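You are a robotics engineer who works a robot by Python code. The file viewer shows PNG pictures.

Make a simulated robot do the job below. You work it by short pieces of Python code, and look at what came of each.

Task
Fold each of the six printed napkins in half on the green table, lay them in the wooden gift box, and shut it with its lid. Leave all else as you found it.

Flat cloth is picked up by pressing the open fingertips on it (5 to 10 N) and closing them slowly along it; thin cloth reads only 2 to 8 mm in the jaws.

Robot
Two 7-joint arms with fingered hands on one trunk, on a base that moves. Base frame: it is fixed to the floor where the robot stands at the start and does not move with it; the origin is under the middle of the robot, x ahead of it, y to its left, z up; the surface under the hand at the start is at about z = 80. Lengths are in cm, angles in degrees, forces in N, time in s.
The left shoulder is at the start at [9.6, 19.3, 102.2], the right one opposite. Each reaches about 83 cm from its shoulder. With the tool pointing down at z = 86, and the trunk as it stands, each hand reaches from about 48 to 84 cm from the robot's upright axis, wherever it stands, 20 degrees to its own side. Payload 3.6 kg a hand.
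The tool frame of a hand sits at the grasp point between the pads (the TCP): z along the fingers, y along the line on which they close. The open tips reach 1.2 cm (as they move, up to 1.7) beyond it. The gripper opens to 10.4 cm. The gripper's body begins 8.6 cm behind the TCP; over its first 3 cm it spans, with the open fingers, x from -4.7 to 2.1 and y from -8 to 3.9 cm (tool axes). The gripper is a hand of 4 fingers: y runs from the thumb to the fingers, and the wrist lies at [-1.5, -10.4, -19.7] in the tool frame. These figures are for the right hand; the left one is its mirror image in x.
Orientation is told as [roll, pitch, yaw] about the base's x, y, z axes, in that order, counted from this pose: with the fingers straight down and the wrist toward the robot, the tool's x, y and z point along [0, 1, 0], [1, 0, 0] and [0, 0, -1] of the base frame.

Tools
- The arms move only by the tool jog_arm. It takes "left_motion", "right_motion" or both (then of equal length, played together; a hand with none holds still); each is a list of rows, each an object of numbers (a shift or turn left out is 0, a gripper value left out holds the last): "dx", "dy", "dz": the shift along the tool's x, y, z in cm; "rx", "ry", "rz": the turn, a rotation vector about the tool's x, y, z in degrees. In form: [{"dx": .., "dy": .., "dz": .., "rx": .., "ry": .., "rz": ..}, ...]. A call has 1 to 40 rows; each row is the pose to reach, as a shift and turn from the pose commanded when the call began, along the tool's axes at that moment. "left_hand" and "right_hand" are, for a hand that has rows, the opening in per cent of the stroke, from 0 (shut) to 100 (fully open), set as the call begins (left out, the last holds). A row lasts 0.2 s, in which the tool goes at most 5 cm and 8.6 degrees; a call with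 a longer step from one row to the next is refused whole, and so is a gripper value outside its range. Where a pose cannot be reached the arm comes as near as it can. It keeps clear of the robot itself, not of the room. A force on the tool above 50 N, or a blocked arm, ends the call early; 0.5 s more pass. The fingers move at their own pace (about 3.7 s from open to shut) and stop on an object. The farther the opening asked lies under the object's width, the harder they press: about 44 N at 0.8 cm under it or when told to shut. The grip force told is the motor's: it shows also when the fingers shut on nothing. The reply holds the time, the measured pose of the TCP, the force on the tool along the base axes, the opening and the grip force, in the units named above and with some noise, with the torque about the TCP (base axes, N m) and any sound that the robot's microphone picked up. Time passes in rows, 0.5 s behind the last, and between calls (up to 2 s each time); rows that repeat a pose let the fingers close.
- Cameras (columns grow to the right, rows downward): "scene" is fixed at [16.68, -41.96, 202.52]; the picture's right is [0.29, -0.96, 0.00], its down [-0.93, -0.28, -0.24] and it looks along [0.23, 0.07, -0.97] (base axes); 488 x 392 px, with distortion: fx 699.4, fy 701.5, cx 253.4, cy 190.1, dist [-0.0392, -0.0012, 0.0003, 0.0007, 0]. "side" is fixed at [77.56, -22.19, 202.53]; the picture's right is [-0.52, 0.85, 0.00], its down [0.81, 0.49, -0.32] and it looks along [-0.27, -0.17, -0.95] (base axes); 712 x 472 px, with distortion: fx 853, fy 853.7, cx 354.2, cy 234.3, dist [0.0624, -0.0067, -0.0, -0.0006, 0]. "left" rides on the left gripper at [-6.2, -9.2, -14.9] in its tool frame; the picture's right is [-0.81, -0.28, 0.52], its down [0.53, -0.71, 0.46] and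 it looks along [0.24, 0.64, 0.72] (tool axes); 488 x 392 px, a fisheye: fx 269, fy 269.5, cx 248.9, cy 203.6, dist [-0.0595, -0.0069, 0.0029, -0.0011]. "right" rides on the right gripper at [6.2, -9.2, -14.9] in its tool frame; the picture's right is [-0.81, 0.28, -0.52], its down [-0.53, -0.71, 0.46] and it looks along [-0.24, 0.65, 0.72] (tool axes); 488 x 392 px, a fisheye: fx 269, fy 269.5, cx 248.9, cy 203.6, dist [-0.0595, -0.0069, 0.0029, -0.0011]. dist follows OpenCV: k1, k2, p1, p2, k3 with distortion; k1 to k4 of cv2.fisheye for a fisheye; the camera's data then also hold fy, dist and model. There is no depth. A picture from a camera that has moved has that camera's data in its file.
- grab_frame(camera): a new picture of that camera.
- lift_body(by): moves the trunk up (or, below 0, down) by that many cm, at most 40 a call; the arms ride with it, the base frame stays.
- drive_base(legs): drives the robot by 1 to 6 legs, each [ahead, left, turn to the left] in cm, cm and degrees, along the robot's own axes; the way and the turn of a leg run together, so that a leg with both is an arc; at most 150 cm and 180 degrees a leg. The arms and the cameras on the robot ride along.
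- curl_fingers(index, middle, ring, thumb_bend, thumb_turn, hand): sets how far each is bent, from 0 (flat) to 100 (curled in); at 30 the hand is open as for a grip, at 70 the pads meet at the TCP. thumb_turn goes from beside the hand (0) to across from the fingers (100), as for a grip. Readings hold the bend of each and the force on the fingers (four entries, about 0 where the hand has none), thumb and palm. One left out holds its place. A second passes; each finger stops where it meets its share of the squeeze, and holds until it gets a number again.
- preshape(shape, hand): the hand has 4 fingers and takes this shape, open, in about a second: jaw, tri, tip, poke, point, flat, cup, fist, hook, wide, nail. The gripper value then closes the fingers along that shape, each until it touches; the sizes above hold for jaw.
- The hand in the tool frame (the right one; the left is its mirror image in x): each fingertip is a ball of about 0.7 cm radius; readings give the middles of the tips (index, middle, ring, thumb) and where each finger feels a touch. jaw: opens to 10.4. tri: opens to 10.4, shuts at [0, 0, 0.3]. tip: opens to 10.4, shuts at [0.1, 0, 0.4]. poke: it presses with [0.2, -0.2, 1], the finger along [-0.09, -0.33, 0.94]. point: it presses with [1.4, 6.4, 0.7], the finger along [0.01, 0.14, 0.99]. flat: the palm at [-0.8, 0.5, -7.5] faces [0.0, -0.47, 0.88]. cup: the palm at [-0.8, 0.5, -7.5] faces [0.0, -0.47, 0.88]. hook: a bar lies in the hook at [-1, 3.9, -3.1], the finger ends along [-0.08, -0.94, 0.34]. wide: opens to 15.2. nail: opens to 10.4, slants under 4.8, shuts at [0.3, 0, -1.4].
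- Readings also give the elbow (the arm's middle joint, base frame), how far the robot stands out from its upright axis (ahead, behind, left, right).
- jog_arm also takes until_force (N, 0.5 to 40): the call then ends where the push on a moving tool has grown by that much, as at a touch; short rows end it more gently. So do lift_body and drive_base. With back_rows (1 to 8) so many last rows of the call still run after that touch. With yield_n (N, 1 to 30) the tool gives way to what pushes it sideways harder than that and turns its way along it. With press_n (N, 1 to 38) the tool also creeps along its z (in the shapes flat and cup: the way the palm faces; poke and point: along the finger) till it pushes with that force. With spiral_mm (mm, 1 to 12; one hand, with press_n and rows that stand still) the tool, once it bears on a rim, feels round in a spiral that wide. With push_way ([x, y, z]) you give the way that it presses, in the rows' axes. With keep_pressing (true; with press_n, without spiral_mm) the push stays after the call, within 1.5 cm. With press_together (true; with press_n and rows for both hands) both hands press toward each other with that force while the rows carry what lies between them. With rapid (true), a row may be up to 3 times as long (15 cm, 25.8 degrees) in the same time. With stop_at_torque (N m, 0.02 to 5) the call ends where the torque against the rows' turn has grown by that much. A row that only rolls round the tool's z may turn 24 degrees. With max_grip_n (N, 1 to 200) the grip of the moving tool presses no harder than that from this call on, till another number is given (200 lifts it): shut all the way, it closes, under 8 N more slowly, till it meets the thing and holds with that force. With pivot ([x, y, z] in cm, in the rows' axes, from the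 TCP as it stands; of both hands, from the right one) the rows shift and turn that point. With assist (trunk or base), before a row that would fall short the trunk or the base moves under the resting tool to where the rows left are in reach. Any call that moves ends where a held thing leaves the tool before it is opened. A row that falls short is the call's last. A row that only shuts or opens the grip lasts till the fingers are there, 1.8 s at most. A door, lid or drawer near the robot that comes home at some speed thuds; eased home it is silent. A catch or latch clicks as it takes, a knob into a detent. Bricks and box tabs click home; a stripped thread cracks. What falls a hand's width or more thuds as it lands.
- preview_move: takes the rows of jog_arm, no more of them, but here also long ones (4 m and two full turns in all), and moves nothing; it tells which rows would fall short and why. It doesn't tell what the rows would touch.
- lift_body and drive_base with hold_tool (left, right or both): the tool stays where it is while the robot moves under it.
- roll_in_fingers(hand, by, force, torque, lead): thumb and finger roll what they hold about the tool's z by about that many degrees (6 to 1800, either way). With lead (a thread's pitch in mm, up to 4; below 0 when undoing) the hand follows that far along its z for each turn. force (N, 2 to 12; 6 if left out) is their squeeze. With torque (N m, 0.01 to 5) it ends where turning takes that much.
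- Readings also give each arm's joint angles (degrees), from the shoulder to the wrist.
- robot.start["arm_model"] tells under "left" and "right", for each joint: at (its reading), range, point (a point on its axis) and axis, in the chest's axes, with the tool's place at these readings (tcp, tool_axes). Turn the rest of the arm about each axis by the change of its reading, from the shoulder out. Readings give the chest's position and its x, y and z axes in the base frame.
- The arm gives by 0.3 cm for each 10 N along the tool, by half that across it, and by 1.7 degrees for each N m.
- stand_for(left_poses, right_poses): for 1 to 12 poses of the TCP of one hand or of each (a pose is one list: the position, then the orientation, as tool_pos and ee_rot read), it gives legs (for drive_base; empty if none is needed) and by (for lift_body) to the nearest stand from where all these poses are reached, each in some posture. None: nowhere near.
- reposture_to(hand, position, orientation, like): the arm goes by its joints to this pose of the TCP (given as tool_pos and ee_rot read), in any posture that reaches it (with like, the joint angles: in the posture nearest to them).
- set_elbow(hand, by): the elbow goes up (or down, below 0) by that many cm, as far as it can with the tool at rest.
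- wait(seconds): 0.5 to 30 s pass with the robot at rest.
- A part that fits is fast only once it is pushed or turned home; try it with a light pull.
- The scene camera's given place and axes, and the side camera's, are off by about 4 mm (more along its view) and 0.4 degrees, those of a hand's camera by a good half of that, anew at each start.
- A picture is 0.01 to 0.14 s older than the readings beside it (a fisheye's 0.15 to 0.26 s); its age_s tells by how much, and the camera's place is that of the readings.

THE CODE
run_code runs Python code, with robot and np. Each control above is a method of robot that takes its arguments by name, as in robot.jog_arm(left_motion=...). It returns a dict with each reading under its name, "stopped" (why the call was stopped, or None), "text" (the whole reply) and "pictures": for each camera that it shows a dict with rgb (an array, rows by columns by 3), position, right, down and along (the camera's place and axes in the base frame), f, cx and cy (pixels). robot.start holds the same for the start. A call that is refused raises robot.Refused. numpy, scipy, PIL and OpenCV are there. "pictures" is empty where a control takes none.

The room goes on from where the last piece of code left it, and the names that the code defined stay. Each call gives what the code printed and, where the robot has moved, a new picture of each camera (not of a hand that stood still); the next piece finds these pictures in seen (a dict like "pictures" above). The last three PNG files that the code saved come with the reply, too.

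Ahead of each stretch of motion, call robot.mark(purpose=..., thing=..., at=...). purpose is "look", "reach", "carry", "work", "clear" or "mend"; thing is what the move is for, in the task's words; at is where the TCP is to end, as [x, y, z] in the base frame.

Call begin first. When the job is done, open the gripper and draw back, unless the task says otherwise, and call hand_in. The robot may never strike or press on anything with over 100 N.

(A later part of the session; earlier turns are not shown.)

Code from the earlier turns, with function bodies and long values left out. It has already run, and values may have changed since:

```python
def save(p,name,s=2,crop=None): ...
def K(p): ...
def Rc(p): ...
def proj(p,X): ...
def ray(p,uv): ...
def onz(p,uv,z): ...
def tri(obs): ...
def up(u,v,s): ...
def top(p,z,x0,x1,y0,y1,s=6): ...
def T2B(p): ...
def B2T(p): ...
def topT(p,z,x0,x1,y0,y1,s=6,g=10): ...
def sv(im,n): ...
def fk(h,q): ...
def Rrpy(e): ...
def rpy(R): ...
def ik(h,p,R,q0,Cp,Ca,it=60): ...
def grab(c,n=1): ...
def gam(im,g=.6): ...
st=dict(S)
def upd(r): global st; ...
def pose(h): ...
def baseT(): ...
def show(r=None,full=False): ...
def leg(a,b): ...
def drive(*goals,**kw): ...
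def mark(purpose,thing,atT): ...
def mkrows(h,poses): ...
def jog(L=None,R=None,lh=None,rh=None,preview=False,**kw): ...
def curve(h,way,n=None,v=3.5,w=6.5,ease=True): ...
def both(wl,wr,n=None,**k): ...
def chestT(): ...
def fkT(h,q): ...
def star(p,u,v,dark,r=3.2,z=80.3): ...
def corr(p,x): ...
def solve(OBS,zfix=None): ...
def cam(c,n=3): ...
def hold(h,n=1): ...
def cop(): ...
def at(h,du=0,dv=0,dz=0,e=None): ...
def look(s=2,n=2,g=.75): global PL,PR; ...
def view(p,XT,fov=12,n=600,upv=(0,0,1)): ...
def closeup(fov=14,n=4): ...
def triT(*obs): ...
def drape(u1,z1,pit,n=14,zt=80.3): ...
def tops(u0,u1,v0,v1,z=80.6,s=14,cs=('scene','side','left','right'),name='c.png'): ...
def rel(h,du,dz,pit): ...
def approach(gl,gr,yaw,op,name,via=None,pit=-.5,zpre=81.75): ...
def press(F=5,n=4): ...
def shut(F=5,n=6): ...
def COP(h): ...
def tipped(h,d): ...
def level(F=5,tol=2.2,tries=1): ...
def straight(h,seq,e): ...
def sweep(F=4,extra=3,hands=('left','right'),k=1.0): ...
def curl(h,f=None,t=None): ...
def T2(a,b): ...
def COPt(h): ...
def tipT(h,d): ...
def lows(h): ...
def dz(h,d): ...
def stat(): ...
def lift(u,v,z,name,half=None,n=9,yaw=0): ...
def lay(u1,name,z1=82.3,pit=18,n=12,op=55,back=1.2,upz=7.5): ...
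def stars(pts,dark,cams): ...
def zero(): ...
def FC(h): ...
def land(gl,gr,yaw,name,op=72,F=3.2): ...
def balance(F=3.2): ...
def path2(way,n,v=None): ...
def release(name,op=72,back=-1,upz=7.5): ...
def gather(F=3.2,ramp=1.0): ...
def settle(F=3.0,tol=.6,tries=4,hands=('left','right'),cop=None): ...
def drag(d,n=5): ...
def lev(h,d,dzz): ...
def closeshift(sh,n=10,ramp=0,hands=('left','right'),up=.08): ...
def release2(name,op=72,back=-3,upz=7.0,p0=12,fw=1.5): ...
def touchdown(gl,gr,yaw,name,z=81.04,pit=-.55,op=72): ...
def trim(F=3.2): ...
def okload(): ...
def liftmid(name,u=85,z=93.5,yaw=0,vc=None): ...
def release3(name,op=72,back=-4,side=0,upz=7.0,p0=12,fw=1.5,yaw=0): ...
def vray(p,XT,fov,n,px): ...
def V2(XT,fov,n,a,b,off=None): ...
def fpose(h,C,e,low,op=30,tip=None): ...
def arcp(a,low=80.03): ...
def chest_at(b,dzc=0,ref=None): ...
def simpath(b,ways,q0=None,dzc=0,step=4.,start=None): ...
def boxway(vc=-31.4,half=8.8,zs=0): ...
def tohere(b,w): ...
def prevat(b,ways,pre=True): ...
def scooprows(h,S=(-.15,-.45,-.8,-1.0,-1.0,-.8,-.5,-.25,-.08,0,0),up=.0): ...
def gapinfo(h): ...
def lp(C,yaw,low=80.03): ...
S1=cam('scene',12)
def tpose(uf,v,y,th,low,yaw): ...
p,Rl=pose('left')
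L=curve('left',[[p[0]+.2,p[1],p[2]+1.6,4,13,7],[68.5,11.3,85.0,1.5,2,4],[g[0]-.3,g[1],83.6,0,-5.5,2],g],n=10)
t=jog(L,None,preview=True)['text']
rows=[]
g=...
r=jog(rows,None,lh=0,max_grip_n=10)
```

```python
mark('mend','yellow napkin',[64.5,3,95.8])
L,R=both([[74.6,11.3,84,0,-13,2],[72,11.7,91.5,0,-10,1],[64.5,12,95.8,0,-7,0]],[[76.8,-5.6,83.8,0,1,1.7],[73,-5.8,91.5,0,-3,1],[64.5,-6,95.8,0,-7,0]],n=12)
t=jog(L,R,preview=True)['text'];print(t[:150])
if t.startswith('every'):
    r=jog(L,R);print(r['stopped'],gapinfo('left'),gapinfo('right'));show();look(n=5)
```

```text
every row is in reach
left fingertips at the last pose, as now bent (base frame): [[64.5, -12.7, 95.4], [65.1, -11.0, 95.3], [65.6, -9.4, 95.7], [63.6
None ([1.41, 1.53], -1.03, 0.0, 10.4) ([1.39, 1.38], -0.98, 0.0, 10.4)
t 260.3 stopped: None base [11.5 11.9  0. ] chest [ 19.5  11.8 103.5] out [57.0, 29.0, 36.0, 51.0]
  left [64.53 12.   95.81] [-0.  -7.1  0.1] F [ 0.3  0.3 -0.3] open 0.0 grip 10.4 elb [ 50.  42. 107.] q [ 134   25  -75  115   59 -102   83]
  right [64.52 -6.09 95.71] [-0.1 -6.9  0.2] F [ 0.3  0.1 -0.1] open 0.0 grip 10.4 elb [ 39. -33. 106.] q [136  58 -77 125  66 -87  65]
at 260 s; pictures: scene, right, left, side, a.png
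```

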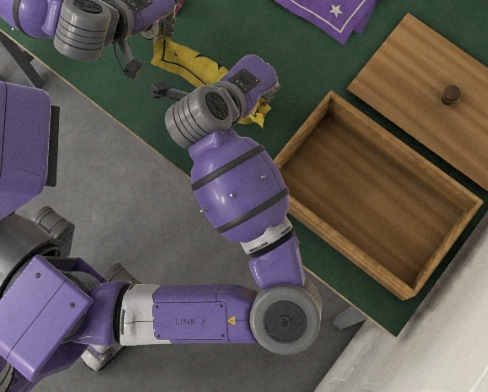

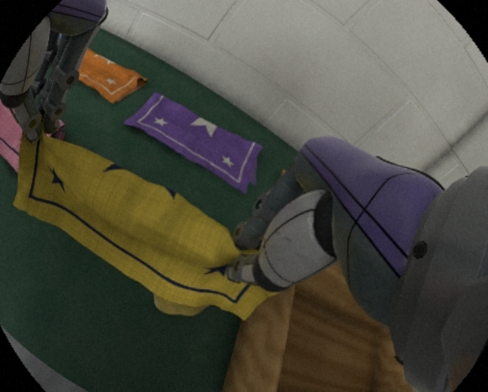

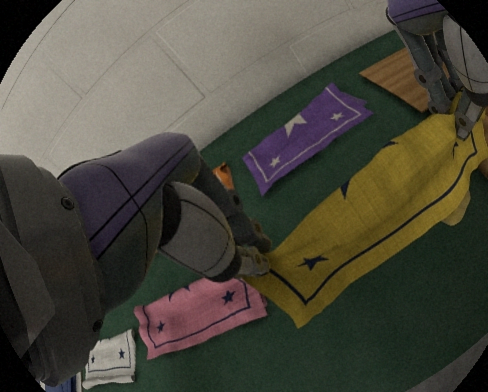

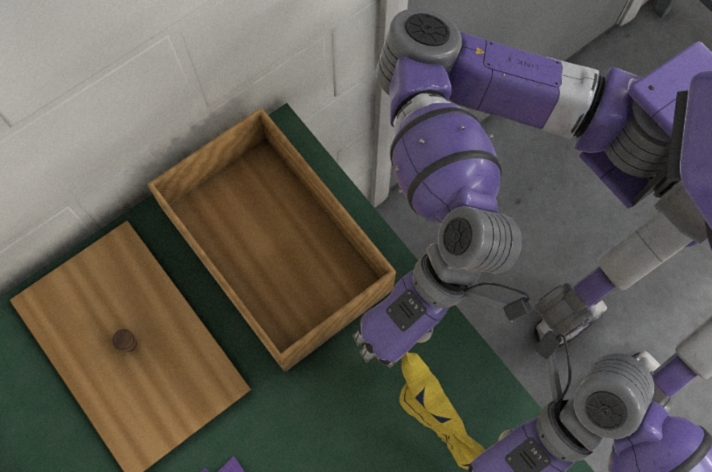

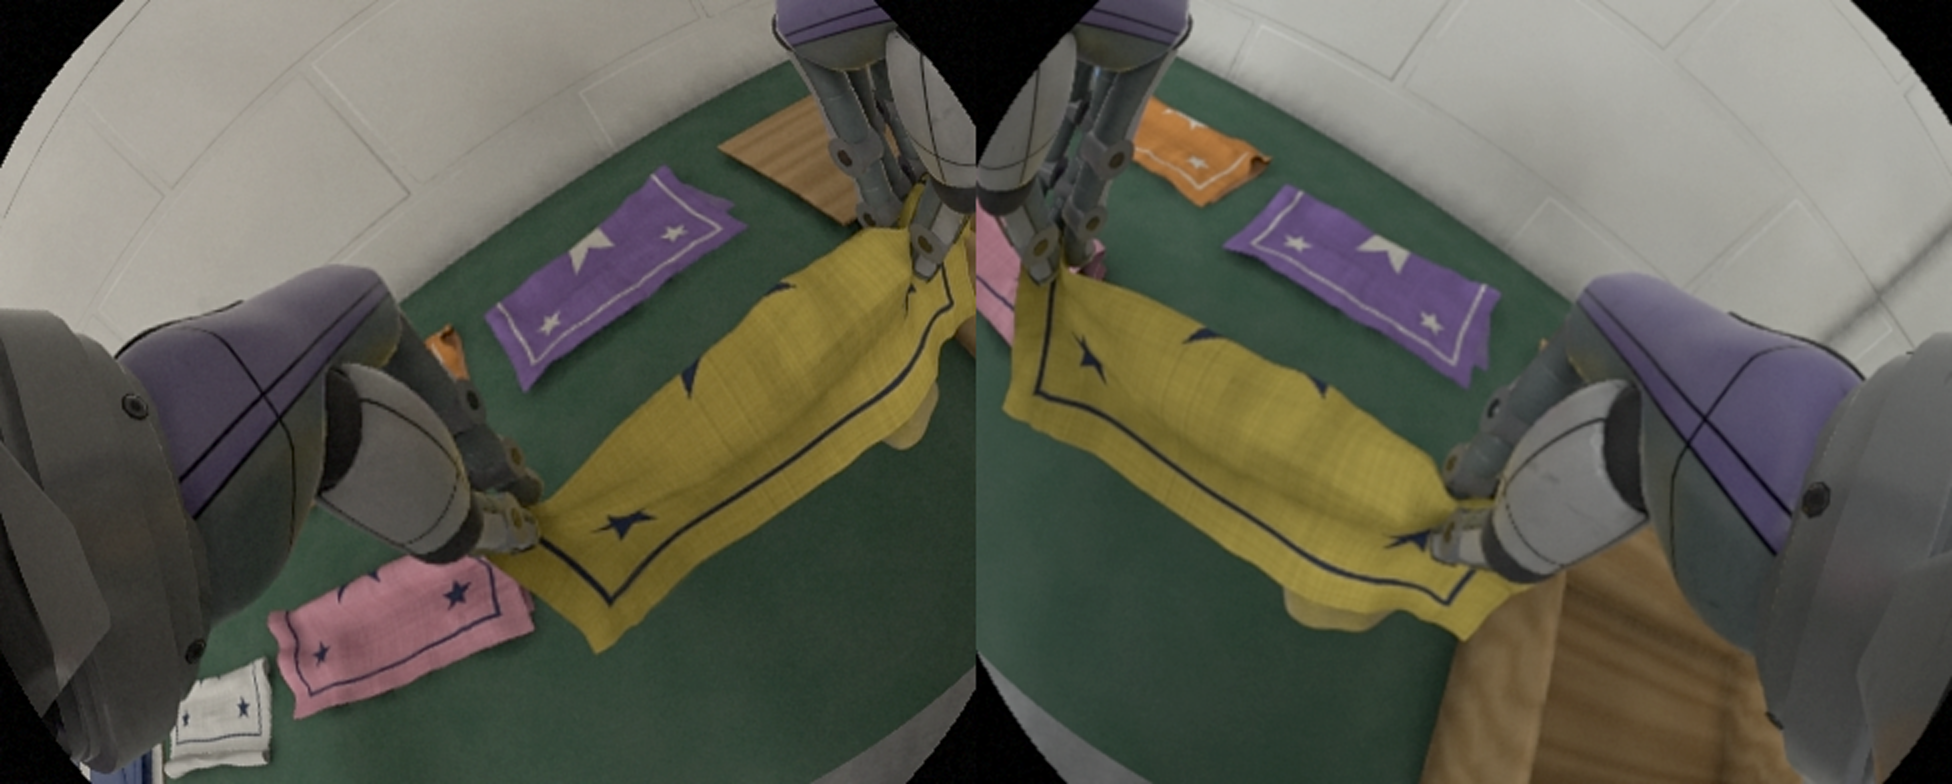

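```python
L,R=path2([[67.3,93.8,-5],[71.8,89.6,-1],[77,85,4],[80.5,82.1,8]],16)
t=jog(L,R,preview=True)['text'];print(t[:100])
if t.startswith('every'):
    mark('mend','yellow napkin',[80.5,3,82.1])
    r=jog(L,R);print(r['stopped']);stat();look(n=5)
    sv(gam(np.hstack([topT(p,80.5,60,88,-14,22,24,5) for p in(PL,PR)]),.7),'c.png')
```

```text
every row is in reach
left fingertips at the last pose, as now bent (base frame): [[79.3, -18.4, 81.
None
   left [80.62 11.89 82.07] [-0.2  8.1 -0.3] F [-0.3  0.2 -0.1] cop 1.8 lows [81.1  80.91 81.23 81.15] ff [0.1, 0.1, 0.0, 0.0, 0.0, 0.0]
   right [80.63 -6.08 82.2 ] [ 0.   7.6 -0.2] F [-0.2  0.5 -0.3] cop 1.6 lows [81.07 81.07 81.58 81.24] ff [0.0, 0.1, 0.0, 0.1, 0.0, 0.1]
at 266 s; pictures: scene, right, left, side, a.png, c.png
```

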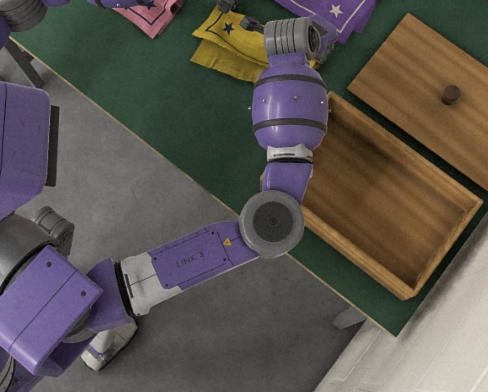

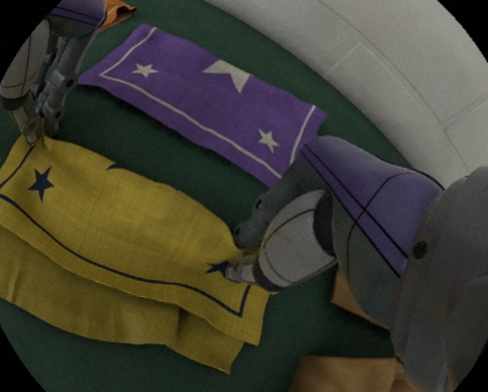

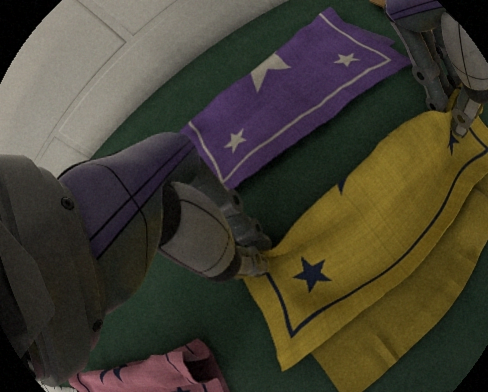

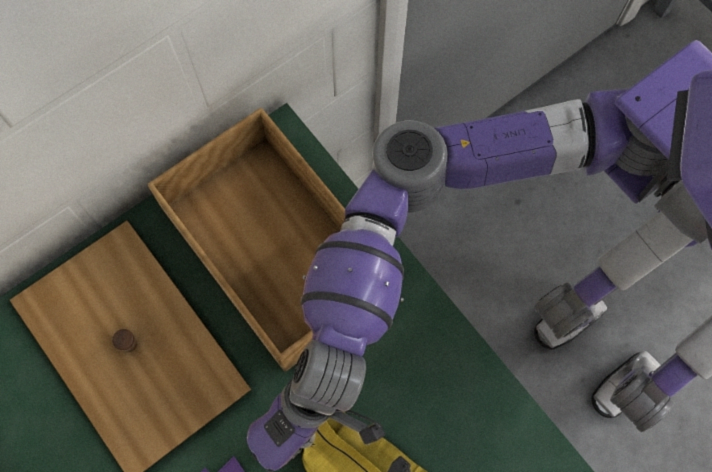

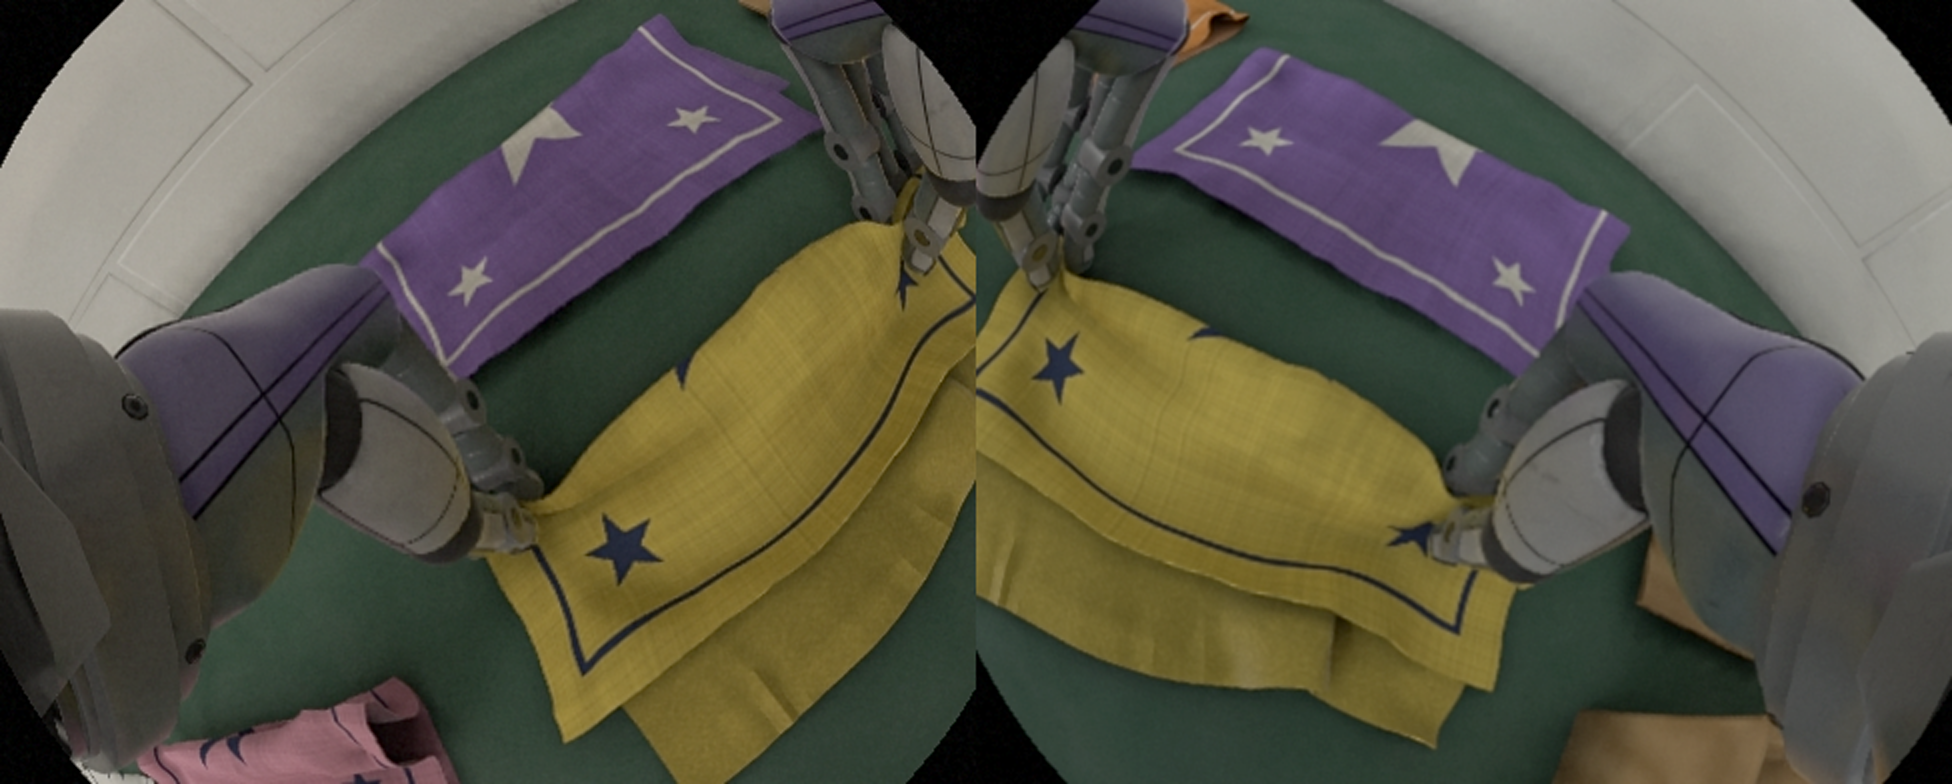

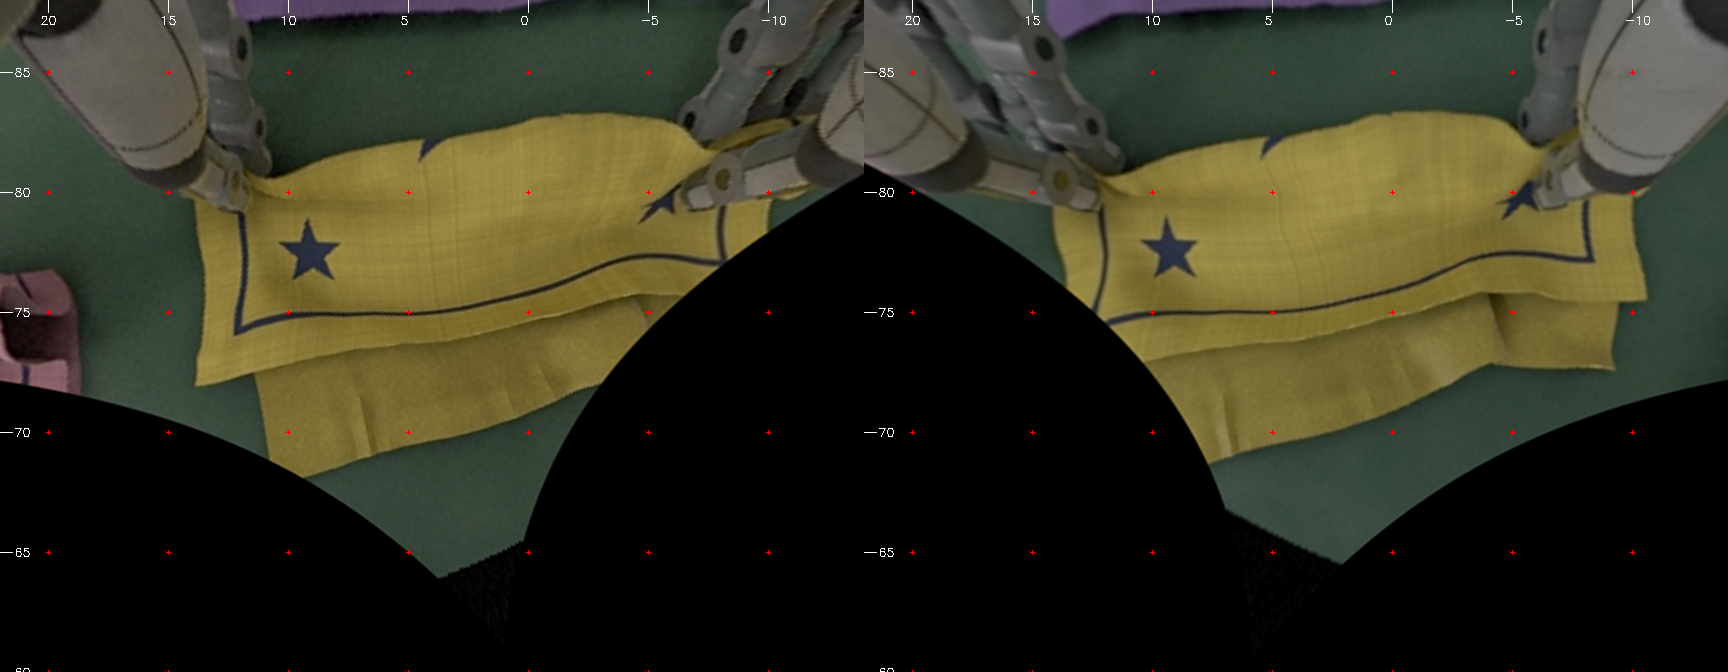

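```python
print('box far-left rim corner',B2T(onz(PR,np.array([up(1575-976,713,2)]),89.4)[0]).round(1))
def relgo(h,g,fw,p0,hi):
    p,Rh=pose(h);g=np.array(g)
    seq=[(.1,0,1),(.35,.1,.9),(.65,.35,.8),(.9,.9,.8),(1,2.2,.8)]
    W=[(p+[a*fw,0,b],Rrpy([0,p0*k,0])) for a,b,k in seq]
    e0=np.array([0,p0*.8,0]);a=W[-1][0]
    for s,z in[(.04,hi*.72),(.2,hi*.95),(.48,hi),(.76,hi*.8),(.94,hi*.42),(1,hi*.13),(1,0)]:
        xy=a[:2]+(g[:2]-a[:2])*s;zz=(p[2] if s<.5 else g[2])+z
        W.append((np.r_[xy,zz],Rrpy(e0+(g[3:]-e0)*min(1,s*1.1+.05))))
    return W
gl=fpose('left',(73.0,12.8),[5,16,4],80.8,tip=[-.6,2.3,.38]);gr=fpose('right',(76.3,-9.95),[-12,16,0],80.9,tip=[.6,2.3,.4])
print(gl.round(1),gr.round(1))
L=relgo('left',gl,1.4,8,4.2);R=relgo('right',gr,1.8,8,5.6)
t=jog(L,R,preview=True)['text'];print(t[:100])
if t.startswith('every'):
    mark('mend','yellow napkin',(gl[:3]+gr[:3])/2)
    r=jog(L,R,lh=30,rh=30,max_grip_n=10);print(r['stopped']);stat();look(n=5)
    sv(gam(np.hstack([topT(p,80.5,60,90,-18,22,22,5) for p in(PL,PR)]),.7),'c.png')
```

```text
box far-left rim corner [74.8 -7.4 89.4]
[70.9 13.2 82.5  5.  16.   4. ] [ 74.2 -10.5  82.7 -12.   16.    0. ]
every row is in reach
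left fingertips at the last pose, as now bent (base frame): [[70.6, -13.7, 82.
None
   left [70.78 13.23 82.51] [ 5.3 16.2  4. ] F [-0.   0.1 -0.1] cop -0.5 lows [80.73 80.93 81.26 82.2 ] ff [0.0, 0.0, 0.0, 0.0, 0.0, 0.1]
   right [ 74.21 -10.49  82.77] [-11.9  16.    0.1] F [ 0.7  0.7 -0.2] cop -3.9 lows [81.02 81.29 81.92 82.51] ff [0.0, 0.0, 0.0, 0.0, 0.0, 0.1]
at 269 s; pictures: scene, right, left, side, a.png, c.png
```

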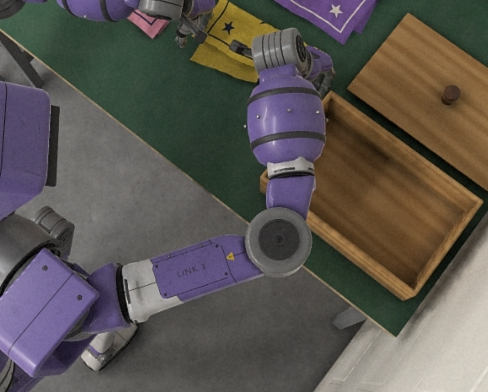

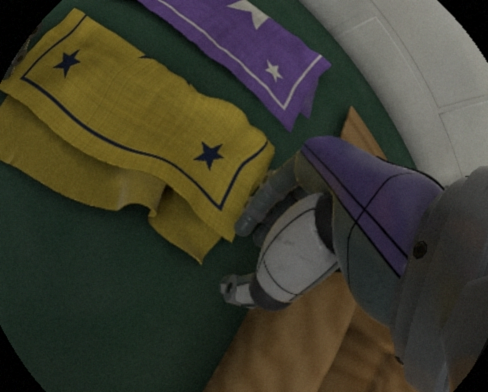

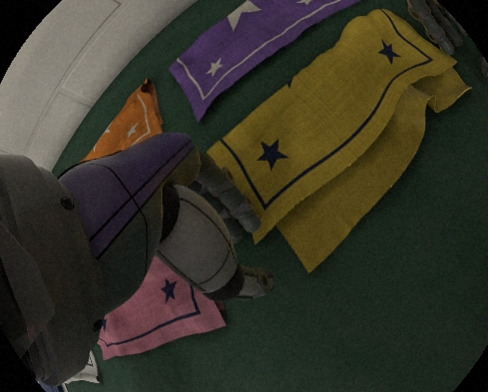

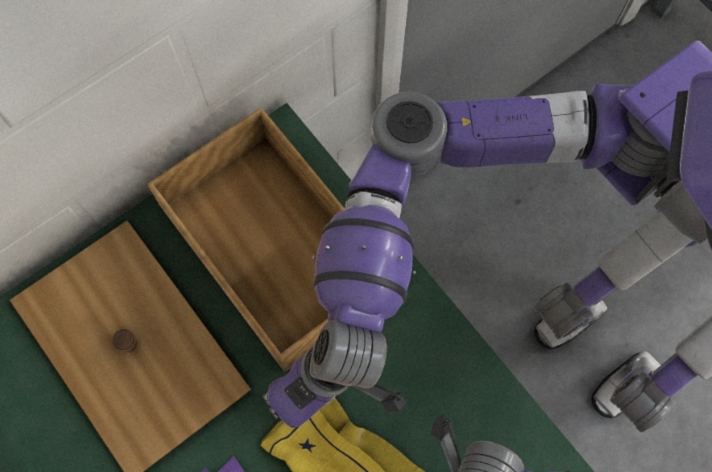

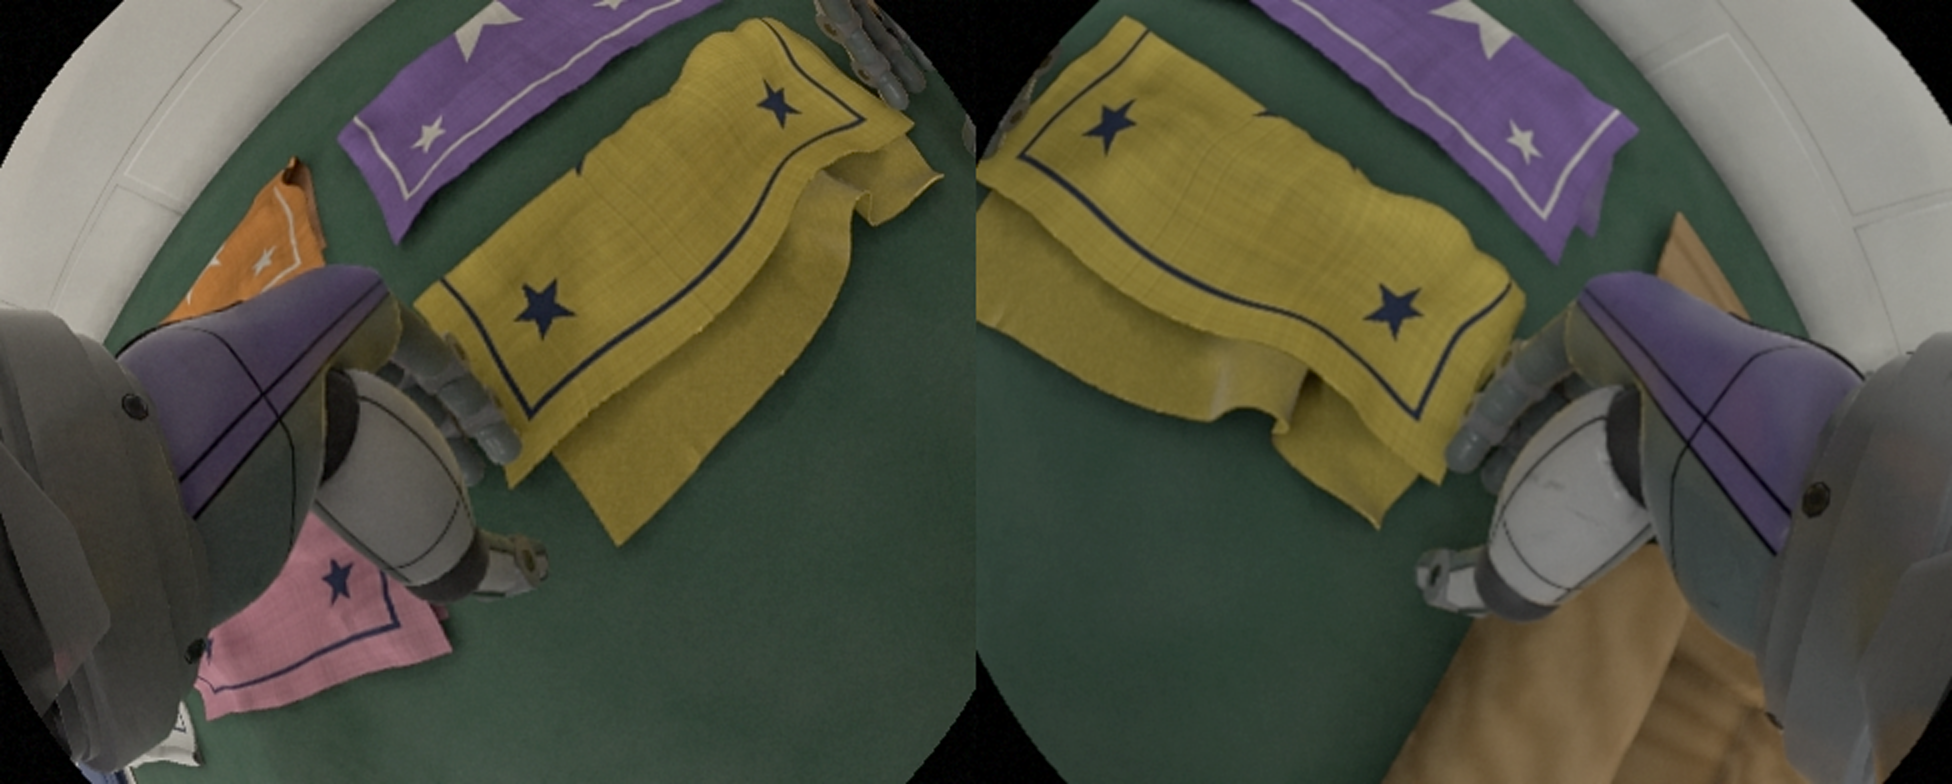

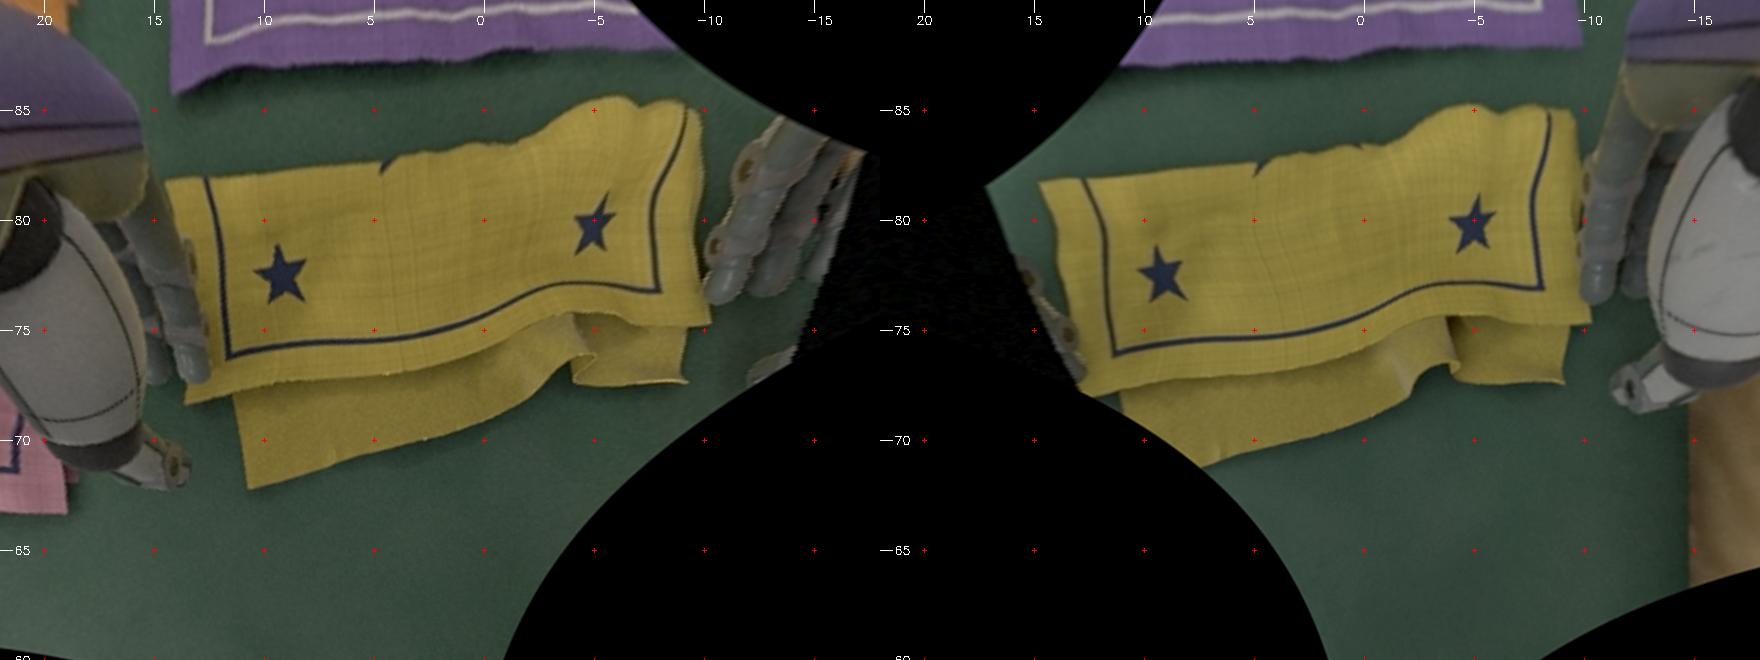

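```python
zero()
tl,tr=st['left_fingertips'][0],st['right_fingertips'][0]
def fp(h,C,yaw,low):
    g=fpose(h,C,[5 if h=='left' else -12,16,yaw],low,tip=tl if h=='left' else tr);return (g[:3],Rrpy(g[3:]))
A0,A1=np.array([72.7,12.5]),np.array([66.9,11.8]);B0,B1=np.array([76.05,-9.75]),np.array([71.9,-10.2])
mark('mend','yellow napkin',(fp('left',A1,6,80)[0]+fp('right',B1,0,80)[0])/2)
r=jog([fp('left',A0,4,z) for z in(80.4,80.06)],[fp('right',B0,0,z) for z in(80.4,80.06)]);print(r['stopped'],FC('left'),lows('left'),FC('right'),lows('right'))
if all(.8<FC(h)[0]<5 for h in('left','right')):
    dl=pose('left')[0][2]-fp('left',A0,4,80.06)[0][2];dr=pose('right')[0][2]-fp('right',B0,0,80.06)[0][2]
    S=(.04,.13,.27,.43,.59,.75,.88,.97,1)
    r=jog([fp('left',A0+(A1-A0)*s,4+2*s,80.06+dl) for s in S],[fp('right',B0+(B1-B0)*s,0,80.06+dr) for s in S]);print(r['stopped'],FC('left'),FC('right'))
look(n=5)
sv(gam(np.hstack([topT(p,80.5,60,90,-18,22,22,5) for p in(PL,PR)]),.7),'c.png')
```

```text
None (1.9, 1.8) [80.2  80.38 80.7  81.63] (3.0, 3.1) [80.18 80.49 81.13 81.7 ]
None (2.7, 2.5) (3.5, 3.7)
at 271 s; pictures: scene, right, left, side, a.png, c.png
```

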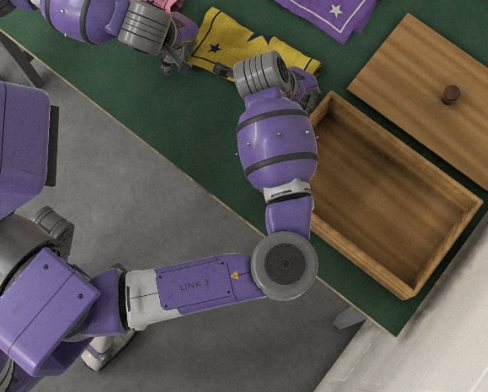

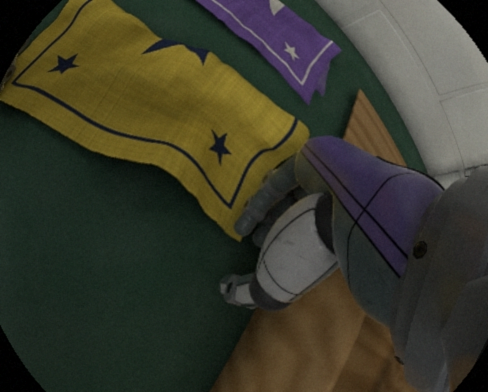

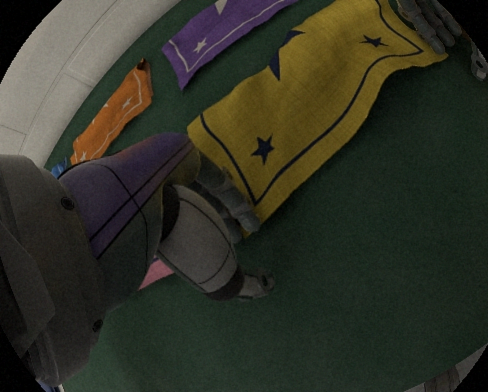

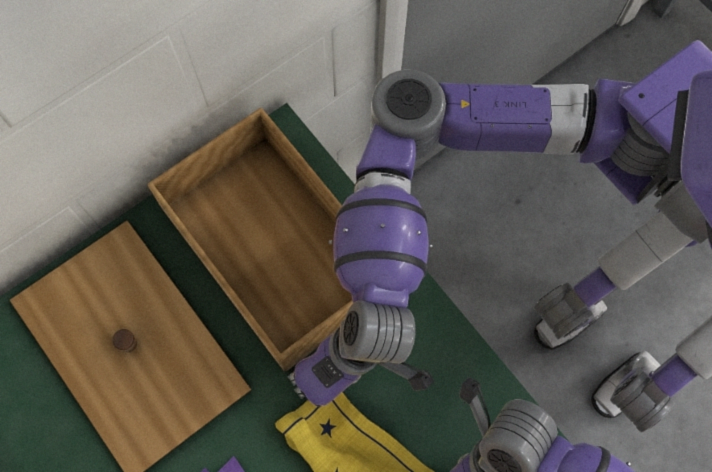

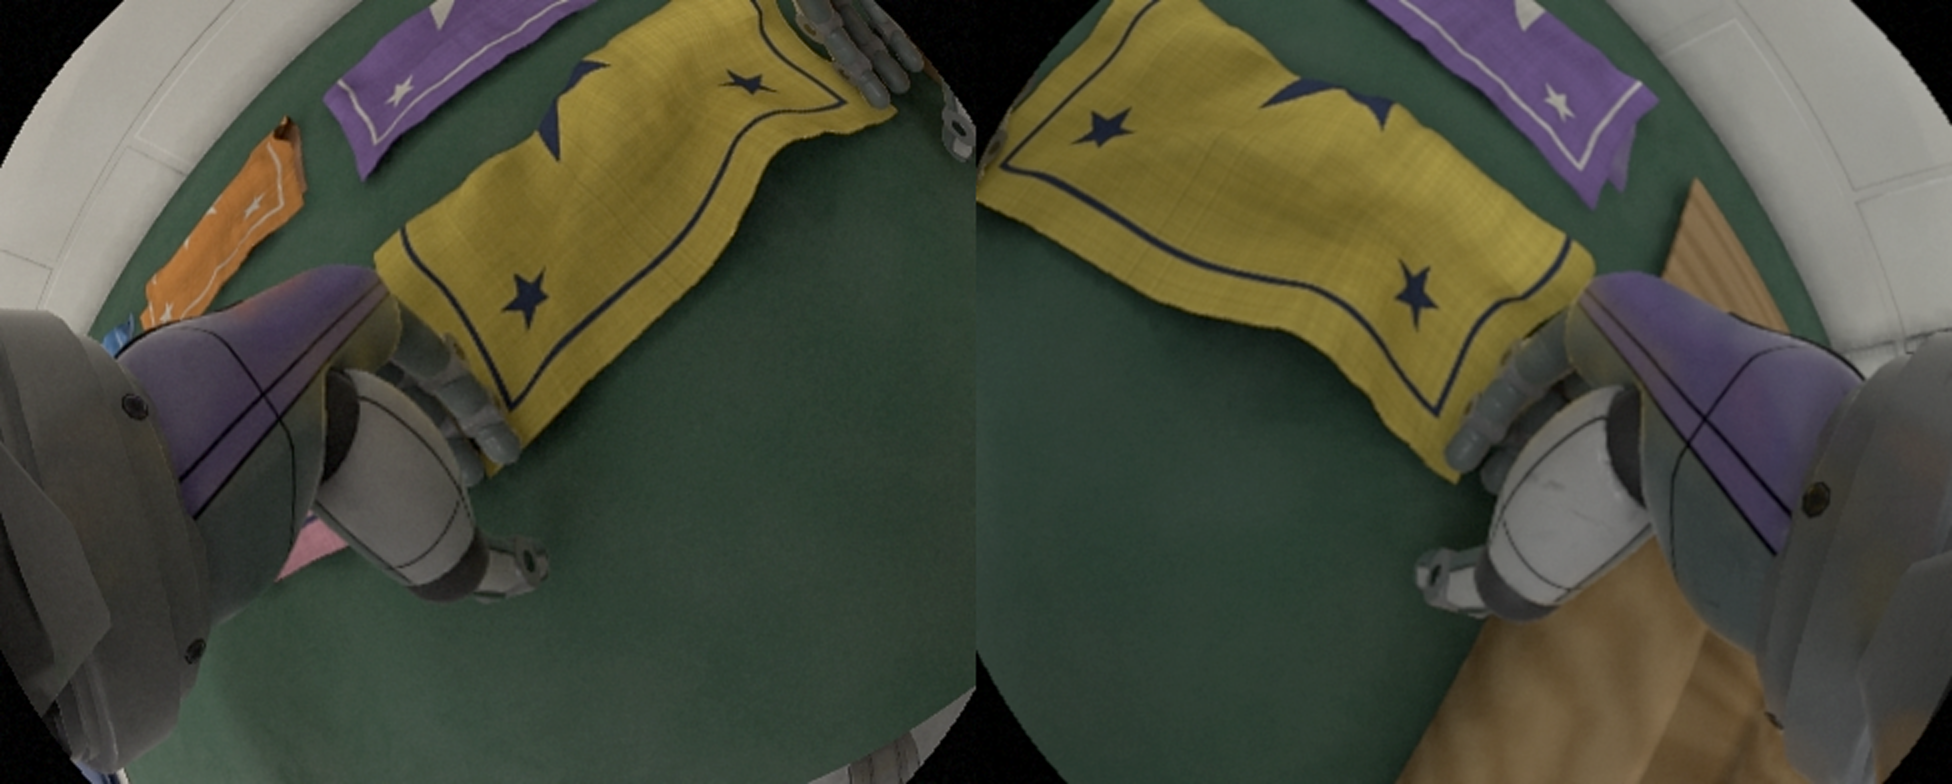

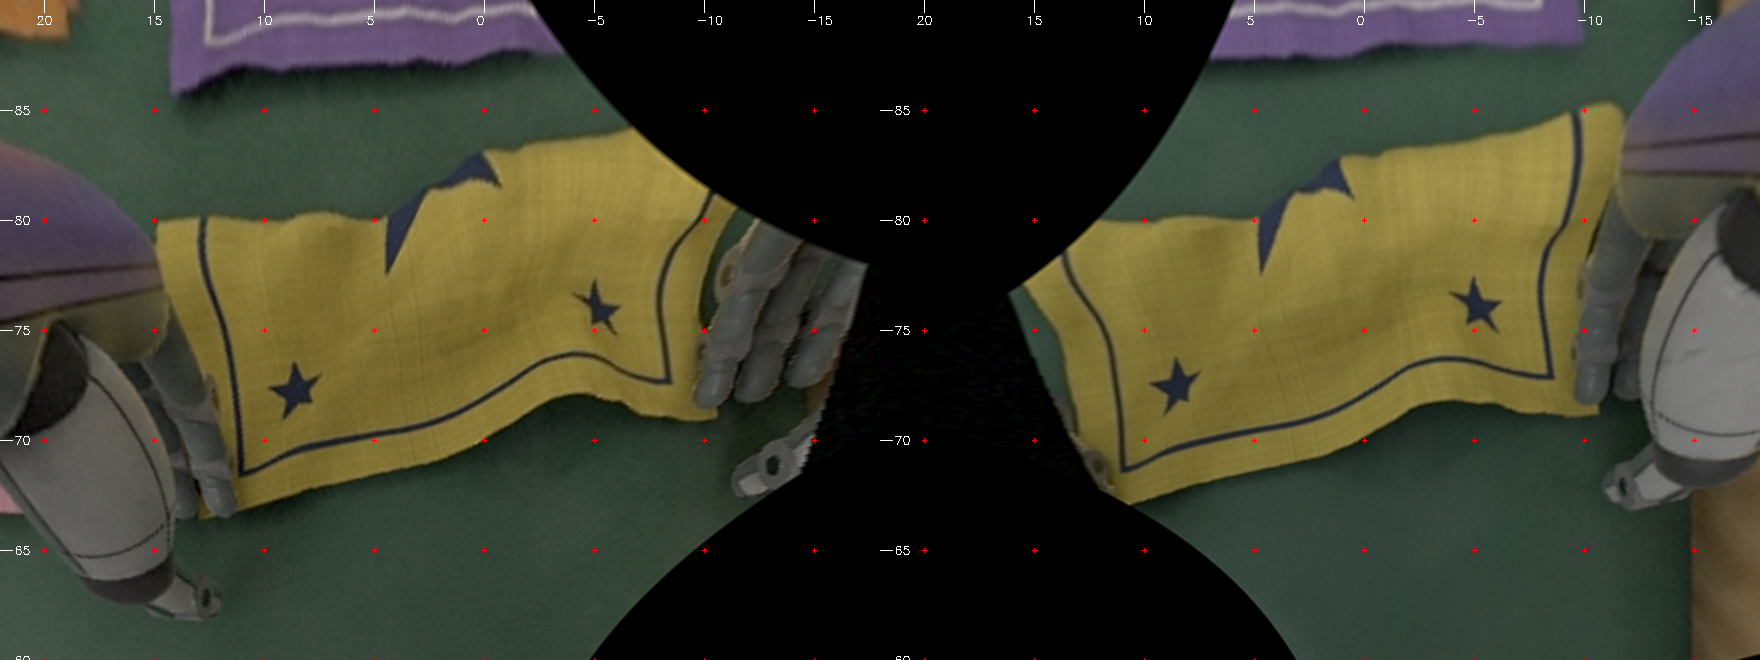

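```python
mark('reach','yellow napkin',[78,2,87])
pl,pr=pose('left')[0],pose('right')[0]
L,R=both([[pl[0]+.3,pl[1],84.6,4,13,6.5],[70.5,11.6,87.3,1.5,6,9],[76.2,10.6,87.3,0,1,11]],[[pr[0]+.3,pr[1]+.2,84.8,-10,13,1],[75,-8.6,87.5,-5,6,6],[79.6,-6.6,87.3,0,1,11]],n=9)
r=jog(L,R,lh=55,rh=55,max_grip_n=10);print(r['stopped']);stat();look(n=6)
sv(gam(np.hstack([topT(p,80.5,60,90,-18,22,22,5) for p in(PL,PR)]),.7),'c.png')
```

```text
None
   left [76.13 10.54 87.22] [-0.1  1.1 10.8] F [-0.1  0.6 -0.6] cop 1.7 lows [86.07 86.11 86.49 86.26] ff [0.1, 0.1, 0.1, 0.1, 0.0, 0.0]
   right [79.49 -6.61 87.07] [ 0.2  1.7 10.9] F [-0.1  0.3 -0.4] cop 1.4 lows [85.9  85.94 86.26 86.2 ] ff [0.1, 0.1, 0.0, 0.0, 0.0, 0.0]
at 274 s; pictures: scene, right, left, side, a.png, c.png
```

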